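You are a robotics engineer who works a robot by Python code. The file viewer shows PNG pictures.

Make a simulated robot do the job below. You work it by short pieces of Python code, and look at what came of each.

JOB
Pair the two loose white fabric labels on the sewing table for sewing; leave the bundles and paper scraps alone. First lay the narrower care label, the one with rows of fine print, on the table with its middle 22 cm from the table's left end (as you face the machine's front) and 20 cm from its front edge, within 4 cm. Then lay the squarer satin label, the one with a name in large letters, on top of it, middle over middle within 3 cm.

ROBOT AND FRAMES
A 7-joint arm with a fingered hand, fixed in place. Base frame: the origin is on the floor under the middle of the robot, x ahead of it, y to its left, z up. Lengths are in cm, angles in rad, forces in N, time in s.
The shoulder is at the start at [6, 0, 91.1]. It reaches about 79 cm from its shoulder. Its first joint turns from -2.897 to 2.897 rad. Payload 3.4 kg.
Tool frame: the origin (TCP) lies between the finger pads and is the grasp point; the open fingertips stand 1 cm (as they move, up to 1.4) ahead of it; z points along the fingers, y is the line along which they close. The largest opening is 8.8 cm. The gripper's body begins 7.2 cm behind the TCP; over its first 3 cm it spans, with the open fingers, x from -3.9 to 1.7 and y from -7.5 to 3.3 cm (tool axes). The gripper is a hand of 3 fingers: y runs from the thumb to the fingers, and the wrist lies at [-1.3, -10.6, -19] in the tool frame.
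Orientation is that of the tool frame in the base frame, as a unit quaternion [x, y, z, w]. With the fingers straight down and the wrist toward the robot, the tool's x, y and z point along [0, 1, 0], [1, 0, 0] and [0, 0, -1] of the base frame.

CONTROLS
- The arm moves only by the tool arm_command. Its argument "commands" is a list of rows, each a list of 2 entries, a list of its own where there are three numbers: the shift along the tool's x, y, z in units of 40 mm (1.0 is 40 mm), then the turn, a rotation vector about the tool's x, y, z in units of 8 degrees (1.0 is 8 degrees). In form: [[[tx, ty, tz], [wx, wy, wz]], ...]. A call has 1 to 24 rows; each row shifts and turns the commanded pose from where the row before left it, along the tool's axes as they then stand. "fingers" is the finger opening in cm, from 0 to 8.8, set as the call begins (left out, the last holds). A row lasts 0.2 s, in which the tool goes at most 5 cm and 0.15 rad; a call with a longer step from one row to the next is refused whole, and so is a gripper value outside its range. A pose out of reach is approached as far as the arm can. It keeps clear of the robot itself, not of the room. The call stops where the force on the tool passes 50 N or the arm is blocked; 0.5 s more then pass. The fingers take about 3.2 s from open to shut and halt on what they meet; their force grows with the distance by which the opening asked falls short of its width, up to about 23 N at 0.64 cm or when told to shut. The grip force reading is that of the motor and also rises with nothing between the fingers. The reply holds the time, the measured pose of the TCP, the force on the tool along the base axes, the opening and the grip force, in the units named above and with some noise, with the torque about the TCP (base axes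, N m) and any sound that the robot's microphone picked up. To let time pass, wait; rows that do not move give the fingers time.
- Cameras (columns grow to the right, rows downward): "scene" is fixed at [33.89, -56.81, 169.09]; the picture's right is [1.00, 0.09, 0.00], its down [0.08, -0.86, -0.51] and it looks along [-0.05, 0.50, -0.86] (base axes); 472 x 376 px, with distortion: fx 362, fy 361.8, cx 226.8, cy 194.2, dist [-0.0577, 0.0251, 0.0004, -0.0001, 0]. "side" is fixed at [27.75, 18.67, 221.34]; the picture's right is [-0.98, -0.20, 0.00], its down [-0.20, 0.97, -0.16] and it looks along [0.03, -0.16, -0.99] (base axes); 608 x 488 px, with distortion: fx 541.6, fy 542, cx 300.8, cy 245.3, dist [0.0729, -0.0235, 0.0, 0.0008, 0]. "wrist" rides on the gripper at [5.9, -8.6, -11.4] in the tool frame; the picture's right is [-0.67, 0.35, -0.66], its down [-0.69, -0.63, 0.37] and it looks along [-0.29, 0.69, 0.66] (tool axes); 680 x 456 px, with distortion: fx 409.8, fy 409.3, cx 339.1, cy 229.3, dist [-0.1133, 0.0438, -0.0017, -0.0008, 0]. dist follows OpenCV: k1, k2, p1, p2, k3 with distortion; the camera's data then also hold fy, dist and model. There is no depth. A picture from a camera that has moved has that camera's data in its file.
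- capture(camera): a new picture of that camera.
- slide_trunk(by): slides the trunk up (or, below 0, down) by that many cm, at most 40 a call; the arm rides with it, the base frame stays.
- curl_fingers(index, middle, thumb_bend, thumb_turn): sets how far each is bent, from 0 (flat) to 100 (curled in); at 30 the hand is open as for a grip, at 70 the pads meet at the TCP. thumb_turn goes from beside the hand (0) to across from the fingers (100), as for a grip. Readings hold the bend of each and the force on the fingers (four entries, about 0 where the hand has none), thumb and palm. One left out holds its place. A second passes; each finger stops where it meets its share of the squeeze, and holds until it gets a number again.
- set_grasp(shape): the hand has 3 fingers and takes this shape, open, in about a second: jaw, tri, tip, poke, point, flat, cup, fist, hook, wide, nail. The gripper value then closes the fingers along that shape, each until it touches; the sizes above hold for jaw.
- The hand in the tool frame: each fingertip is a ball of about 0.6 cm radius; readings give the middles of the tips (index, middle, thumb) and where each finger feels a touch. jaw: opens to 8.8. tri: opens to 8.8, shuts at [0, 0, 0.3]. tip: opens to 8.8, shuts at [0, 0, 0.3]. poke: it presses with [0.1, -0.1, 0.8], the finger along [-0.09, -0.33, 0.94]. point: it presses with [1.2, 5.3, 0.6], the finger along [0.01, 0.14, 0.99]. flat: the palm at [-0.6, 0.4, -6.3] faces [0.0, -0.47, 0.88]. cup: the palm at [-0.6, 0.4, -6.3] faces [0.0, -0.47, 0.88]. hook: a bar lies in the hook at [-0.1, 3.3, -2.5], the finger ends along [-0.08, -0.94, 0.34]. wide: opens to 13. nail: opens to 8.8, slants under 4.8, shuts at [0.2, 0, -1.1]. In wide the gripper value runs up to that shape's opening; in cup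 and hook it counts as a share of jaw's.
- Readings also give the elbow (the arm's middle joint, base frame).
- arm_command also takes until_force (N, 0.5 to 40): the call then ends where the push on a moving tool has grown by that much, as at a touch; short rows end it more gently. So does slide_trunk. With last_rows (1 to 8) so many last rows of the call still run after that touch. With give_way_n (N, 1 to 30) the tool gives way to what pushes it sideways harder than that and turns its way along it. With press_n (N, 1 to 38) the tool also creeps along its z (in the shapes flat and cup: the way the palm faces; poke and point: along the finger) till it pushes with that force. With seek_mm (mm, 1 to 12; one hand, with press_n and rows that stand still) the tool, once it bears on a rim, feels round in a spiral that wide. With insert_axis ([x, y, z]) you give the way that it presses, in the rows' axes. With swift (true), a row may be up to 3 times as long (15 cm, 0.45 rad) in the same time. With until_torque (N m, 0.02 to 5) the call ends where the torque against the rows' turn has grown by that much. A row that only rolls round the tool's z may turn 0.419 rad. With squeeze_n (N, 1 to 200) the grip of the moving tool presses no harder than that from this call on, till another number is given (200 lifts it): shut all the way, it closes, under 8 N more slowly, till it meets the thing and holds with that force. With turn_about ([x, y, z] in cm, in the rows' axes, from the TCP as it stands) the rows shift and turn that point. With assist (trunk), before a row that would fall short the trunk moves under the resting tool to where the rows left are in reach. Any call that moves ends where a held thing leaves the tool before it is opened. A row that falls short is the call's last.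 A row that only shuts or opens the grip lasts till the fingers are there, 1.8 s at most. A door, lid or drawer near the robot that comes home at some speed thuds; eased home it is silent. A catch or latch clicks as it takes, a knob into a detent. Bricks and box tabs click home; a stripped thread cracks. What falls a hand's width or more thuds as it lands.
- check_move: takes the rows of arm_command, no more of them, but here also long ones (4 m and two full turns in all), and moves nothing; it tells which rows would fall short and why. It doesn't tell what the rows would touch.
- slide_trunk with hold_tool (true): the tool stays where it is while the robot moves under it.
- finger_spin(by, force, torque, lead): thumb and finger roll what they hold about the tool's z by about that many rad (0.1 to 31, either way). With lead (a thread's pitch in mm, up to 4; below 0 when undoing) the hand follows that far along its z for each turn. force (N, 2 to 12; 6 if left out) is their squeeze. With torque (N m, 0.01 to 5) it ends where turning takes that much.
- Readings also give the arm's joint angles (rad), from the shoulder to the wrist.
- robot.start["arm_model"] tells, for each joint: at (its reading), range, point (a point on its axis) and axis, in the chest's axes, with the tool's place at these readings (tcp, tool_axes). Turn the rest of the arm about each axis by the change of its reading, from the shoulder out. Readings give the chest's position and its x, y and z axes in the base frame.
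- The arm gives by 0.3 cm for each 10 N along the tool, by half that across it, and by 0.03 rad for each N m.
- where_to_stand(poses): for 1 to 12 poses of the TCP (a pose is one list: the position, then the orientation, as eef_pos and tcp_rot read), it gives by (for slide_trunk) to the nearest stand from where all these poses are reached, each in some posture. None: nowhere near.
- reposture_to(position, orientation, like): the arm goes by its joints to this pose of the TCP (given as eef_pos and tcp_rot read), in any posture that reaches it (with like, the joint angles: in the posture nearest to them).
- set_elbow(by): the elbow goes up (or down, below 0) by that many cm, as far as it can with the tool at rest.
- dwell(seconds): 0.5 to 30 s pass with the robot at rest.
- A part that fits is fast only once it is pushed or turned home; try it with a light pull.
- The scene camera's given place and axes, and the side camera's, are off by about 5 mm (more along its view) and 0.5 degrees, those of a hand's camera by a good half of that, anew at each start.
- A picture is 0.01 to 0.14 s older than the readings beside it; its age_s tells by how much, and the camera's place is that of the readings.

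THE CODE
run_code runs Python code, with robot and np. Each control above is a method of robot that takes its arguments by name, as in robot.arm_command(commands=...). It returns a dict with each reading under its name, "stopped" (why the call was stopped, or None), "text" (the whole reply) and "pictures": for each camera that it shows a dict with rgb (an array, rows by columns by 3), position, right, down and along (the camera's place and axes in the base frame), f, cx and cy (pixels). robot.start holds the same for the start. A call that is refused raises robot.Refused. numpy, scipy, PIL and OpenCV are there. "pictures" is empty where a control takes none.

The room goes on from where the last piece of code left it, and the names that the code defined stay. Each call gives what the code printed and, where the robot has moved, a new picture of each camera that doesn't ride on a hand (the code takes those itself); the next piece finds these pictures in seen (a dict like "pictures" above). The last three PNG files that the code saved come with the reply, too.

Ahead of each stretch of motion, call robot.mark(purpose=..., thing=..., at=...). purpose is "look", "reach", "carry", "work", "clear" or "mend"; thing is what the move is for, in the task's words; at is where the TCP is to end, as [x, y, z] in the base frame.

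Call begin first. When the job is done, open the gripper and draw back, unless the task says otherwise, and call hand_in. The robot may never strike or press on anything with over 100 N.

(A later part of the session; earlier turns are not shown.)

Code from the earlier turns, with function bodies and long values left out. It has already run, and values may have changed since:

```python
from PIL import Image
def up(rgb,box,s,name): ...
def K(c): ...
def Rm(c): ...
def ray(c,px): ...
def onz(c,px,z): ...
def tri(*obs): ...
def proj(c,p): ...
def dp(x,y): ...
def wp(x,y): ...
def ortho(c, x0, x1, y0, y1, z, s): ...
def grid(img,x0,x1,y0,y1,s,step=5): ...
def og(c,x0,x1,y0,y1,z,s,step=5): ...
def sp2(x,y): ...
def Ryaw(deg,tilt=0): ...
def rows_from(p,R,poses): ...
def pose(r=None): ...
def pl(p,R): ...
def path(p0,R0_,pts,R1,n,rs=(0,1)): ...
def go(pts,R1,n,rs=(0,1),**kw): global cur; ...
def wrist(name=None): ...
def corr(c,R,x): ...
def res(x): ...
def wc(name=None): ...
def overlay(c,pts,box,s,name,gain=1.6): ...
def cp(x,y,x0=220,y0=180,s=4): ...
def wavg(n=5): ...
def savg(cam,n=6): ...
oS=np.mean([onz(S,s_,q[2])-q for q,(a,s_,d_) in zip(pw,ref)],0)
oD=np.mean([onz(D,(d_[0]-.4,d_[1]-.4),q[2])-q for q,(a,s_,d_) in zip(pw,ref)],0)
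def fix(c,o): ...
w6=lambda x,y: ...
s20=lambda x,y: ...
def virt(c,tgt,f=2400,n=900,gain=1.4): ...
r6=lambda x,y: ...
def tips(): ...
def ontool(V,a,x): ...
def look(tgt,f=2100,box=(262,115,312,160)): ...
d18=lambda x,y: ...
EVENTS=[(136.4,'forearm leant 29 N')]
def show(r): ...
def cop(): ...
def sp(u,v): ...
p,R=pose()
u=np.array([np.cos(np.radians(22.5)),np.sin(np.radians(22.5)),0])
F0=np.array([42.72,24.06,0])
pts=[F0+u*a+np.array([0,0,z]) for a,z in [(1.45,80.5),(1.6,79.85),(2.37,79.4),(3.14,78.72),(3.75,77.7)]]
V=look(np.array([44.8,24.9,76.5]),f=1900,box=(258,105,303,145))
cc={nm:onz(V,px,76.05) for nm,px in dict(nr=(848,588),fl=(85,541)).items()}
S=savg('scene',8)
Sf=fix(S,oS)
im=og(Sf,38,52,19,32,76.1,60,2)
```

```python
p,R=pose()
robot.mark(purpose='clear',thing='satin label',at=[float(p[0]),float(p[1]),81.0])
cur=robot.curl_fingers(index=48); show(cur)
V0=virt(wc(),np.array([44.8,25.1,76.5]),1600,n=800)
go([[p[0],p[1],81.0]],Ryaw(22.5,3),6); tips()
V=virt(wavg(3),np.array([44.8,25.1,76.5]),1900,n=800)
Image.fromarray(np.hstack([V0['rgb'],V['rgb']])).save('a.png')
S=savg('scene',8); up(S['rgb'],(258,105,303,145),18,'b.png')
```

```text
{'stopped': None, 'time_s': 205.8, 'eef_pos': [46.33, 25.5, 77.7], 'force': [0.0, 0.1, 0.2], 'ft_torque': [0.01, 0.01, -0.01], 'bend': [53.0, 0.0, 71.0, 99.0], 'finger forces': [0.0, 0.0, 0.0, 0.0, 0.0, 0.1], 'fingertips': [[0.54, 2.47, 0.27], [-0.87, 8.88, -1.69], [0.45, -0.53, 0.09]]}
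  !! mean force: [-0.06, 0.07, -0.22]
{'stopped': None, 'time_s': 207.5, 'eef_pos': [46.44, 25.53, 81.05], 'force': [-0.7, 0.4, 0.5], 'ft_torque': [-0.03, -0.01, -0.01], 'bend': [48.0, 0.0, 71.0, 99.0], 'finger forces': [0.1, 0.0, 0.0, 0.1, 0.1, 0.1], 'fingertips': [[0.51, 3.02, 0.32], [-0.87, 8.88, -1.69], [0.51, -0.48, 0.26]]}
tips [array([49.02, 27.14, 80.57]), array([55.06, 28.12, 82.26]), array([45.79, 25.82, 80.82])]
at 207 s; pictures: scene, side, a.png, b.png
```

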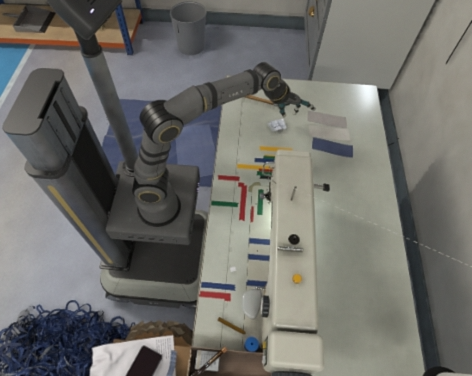

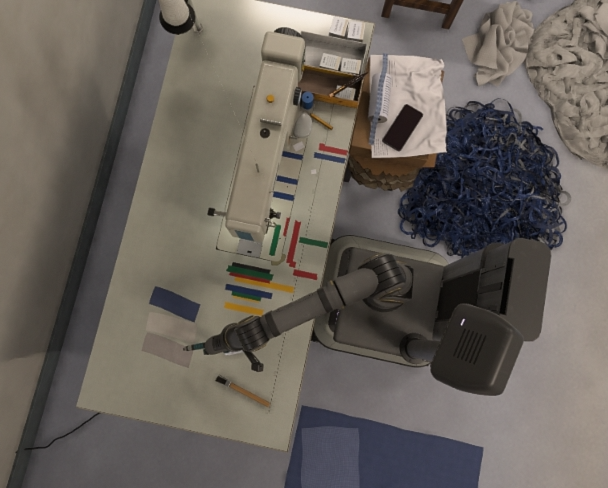

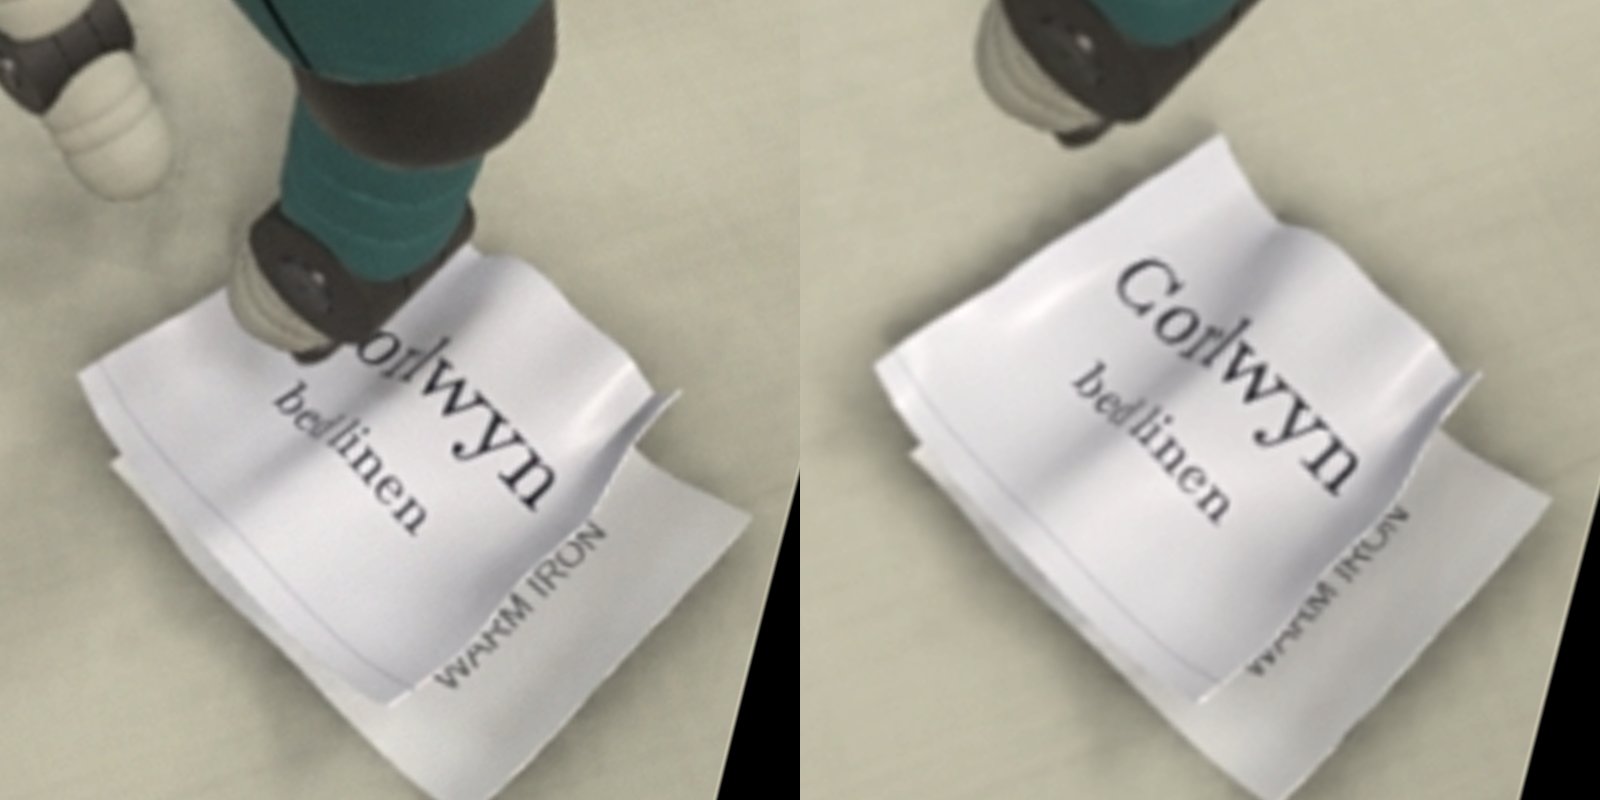

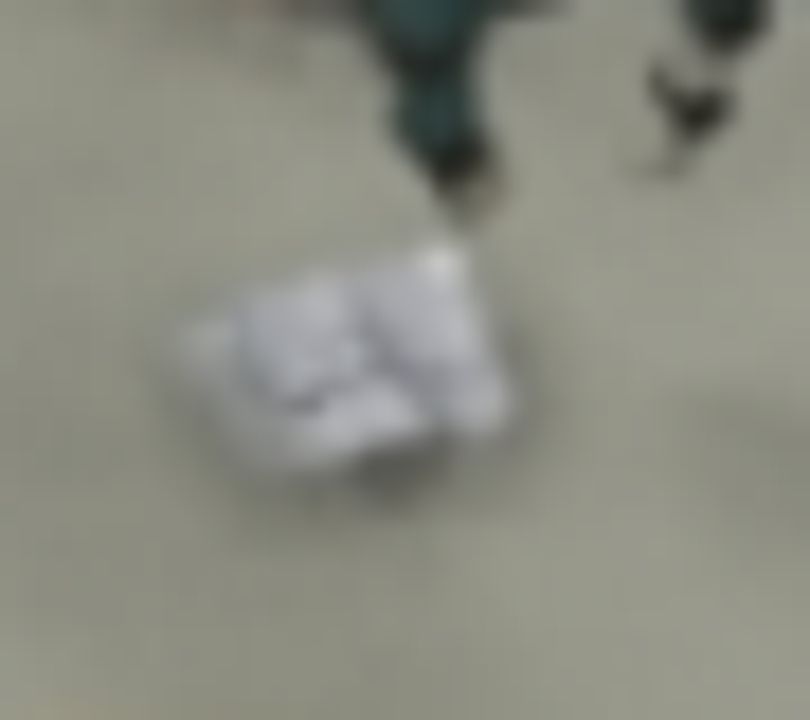

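```python
Sf=fix(S,oS)
def sp(u,v): return (258+u/18-0.5,105+v/18-0.5)
Q={}
for nm,a,b in (('A',(873-800,367),(455,228)),('E',(1222-800,132),(522,408)),('D',(1198-800,703),(215,295))):
    Q[nm],e=tri((V,a),(Sf,sp(*b))); print(nm,np.round(Q[nm],2),e)
for nm,a,b in (('A',(73,367),(77,375)),('D',(398,703),(388,708)),('G',(683,368),(682,388)),('nr',(754,497),(753,517)),('fl',(108,455),(110,463)),('F',(505,228),(510,257))):
    print(nm,tri((V,a),(V0,b)))
print('satin middle',(Q['D']+Q['E'])/2)
c=(onz(V,(754,497),76.05)+onz(V,(108,455),76.05))/2; print('care middle',c)
p,R=pose()
rows=rows_from(p,R,path(p,R,[[45,23.5,86],[39,15,93]],Ryaw(15,0),10))
print(robot.check_move(commands=rows)['text'])
```

```text
A [45.96 27.95 77.03] [0.01, 0.01]
E [47.33 23.84 76.85] [0.08, 0.08]
D [41.7  26.2  76.73] [0.19, 0.19]
A (array([46.76, 27.96, 75.65]), [0.02, 0.02])
D (array([42.38, 26.07, 75.15]), [0.02, 0.02])
G (array([44.61, 22.01, 75.41]), [0.01, 0.01])
nr (array([43.24, 21.74, 74.79]), [0.01, 0.01])
fl (array([45.95, 27.9 , 75.1 ]), [0.01, 0.01])
F (array([46.84, 23.08, 75.43]), [0.02, 0.02])
satin middle [44.51 25.02 76.79]
care middle [44.14 25.05 76.05]
every row is in reach
fingertips at the last pose, as now bent (base frame): [[41.7, 16.2, 92.6], [47.7, 16.4, 94.5], [38.3, 15.3, 92.7]]
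at 207 s; pictures: scene, side
```

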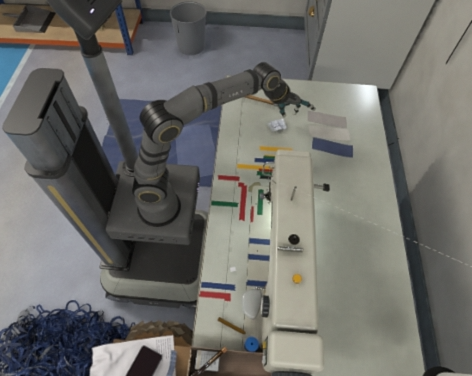

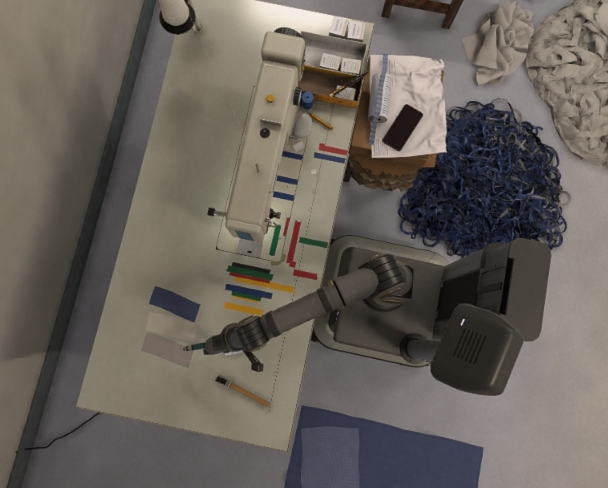

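```python
robot.mark(purpose='clear',thing='satin label',at=[39,15,93])
go([[45,23.5,86],[39,15,93]],Ryaw(15,0),11,fingers=8.8,squeeze_n=200); print(cur['gripper_width'])
D=savg('side',8); Df=fix(D,oD); S=savg('scene',8); Sf=fix(S,oS)
def A_(im): return np.array(im)
a=A_(og(Df,38,52,19,32,76.2,55,2)); b=A_(og(Sf,38,52,19,32,76.2,55,2))
Image.fromarray(np.hstack([a,b])).save('a.png')
D0=fix(robot.start['pictures']['side'],oD)
a=A_(og(D0,20,80,-10,55,75.95,12,5)); b=A_(og(Df,20,80,-10,55,75.95,12,5))
Image.fromarray(np.hstack([a,b])).save('b.png')
Image.fromarray(np.hstack([D0['rgb'][0:300,170:460],D['rgb'][0:300,170:460]])).resize((580*3,900),Image.LANCZOS).save('c.png')
print([e for e in EVENTS if not any(k in e[1] for k in ('mean force','touch:','stopped in row'))])
```

```text
{'stopped': None, 'time_s': 210.2, 'eef_pos': [38.92, 14.89, 93.09], 'force': [-0.2, 0.4, 0.0], 'ft_torque': [-0.01, 0.02, 0.01], 'bend': [30.0, 30.0, 30.0, 97.0], 'finger forces': [0.1, 0.0, 0.0, 0.1, 0.0, 0.0], 'fingertips': [[0.59, 4.83, 0.21], [-0.88, 5.06, 0.47], [0.02, -4.96, 0.06]]}
8.81
[(136.4, 'forearm leant 29 N')]
at 210 s; pictures: scene, side, a.png, b.png, c.png
```

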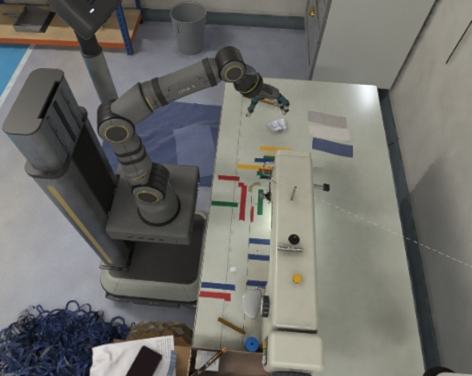

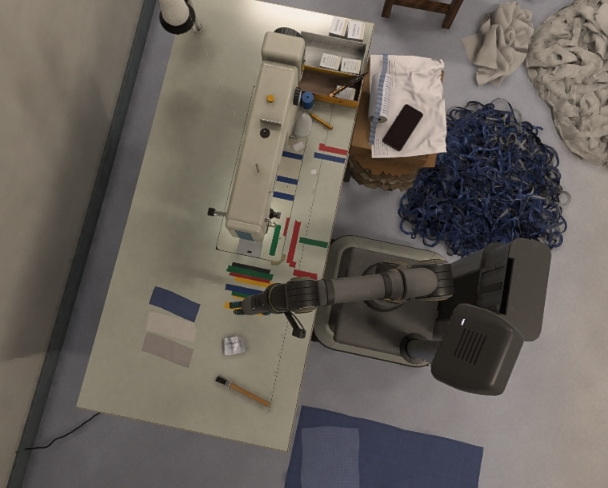

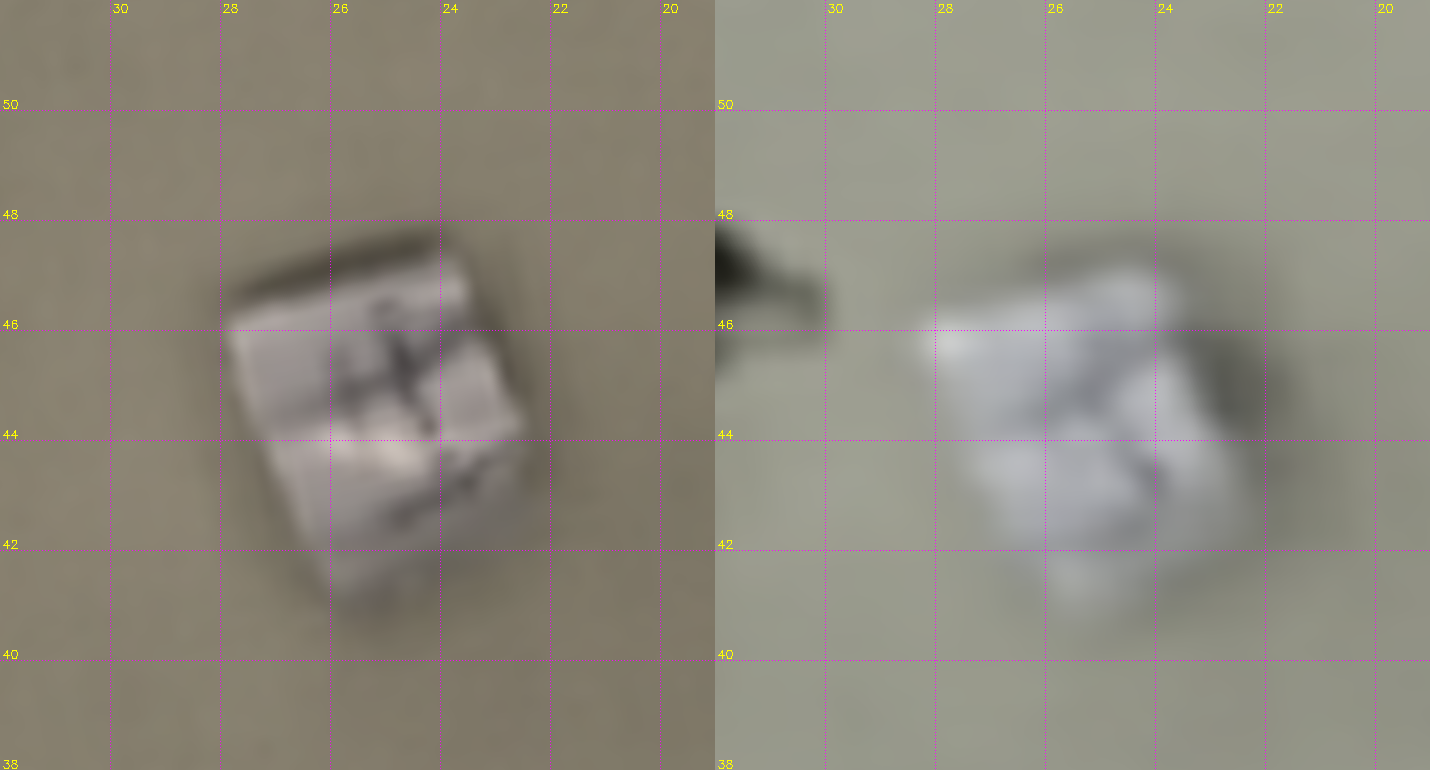

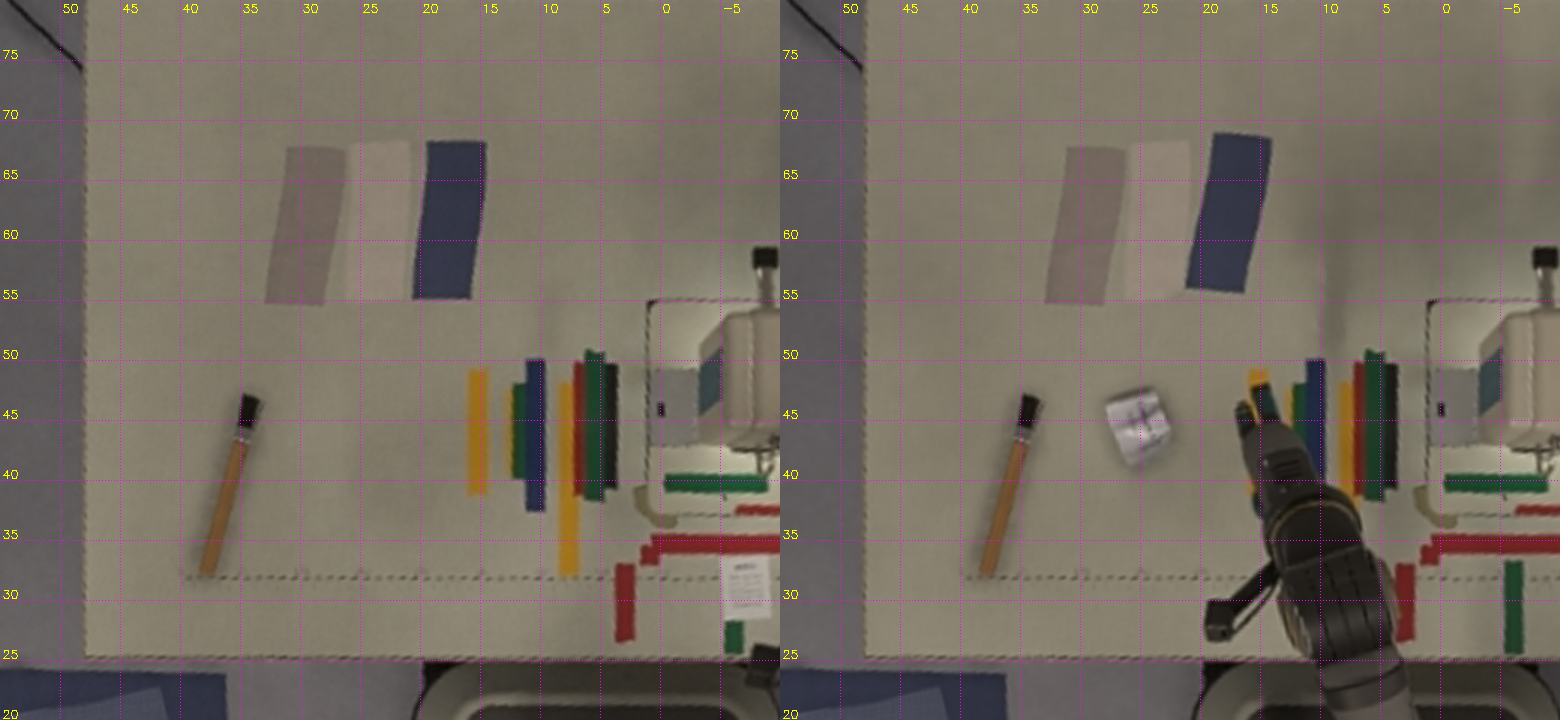

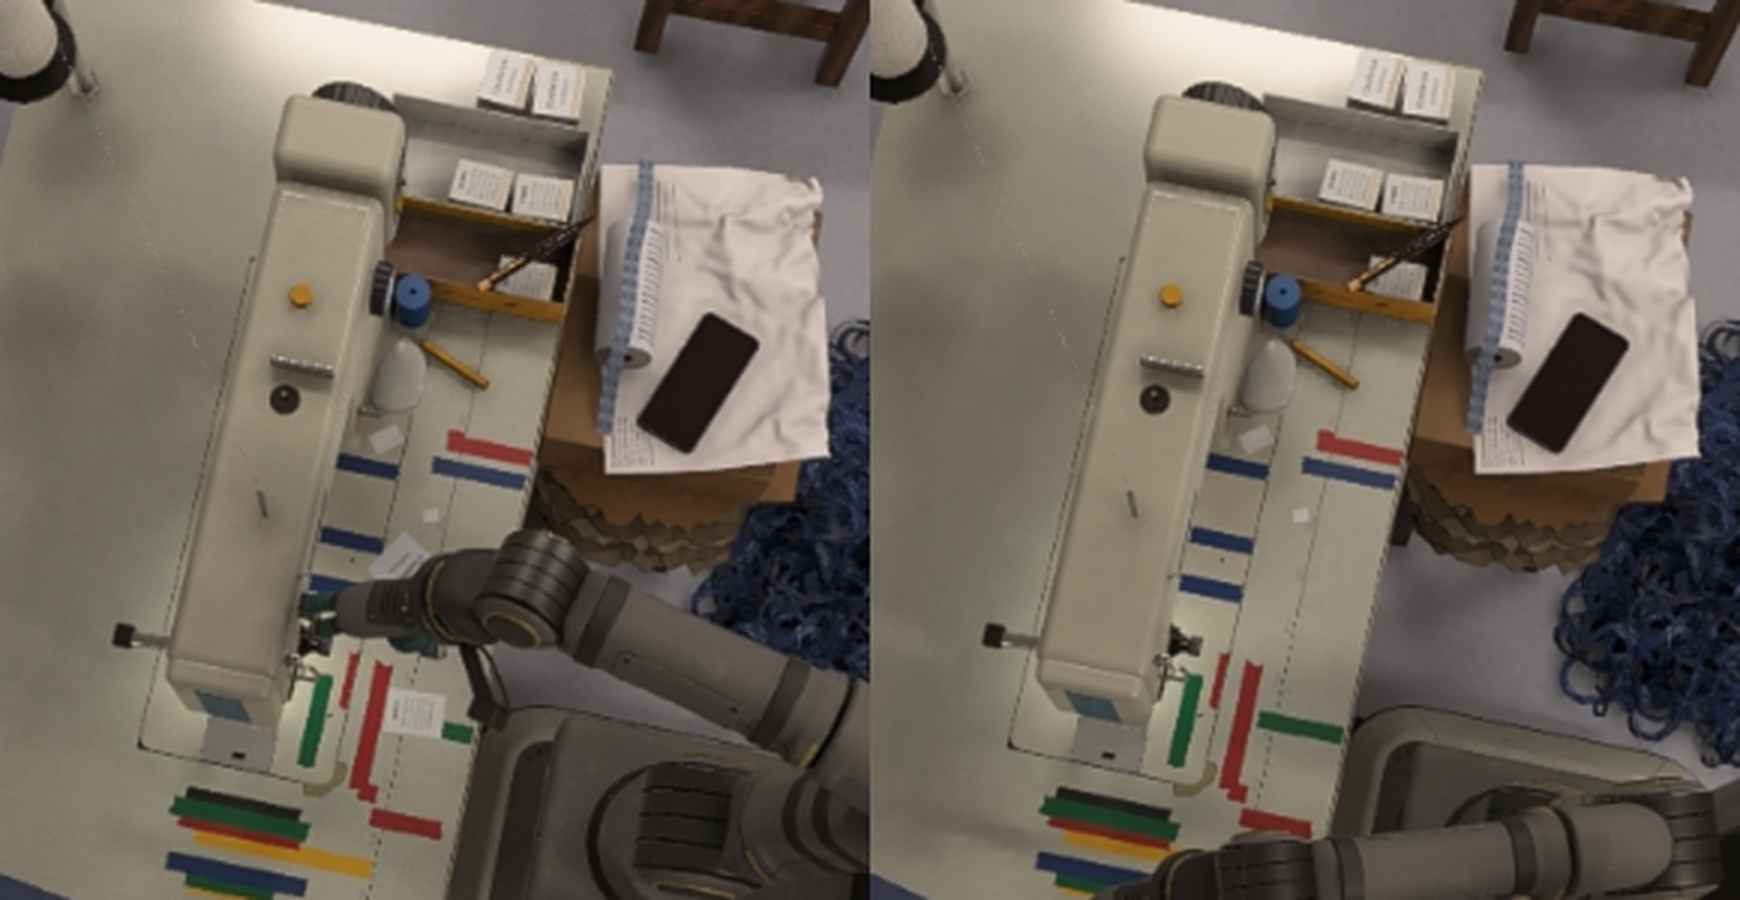

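Request:
hand_in()

```text
Handed in.
```

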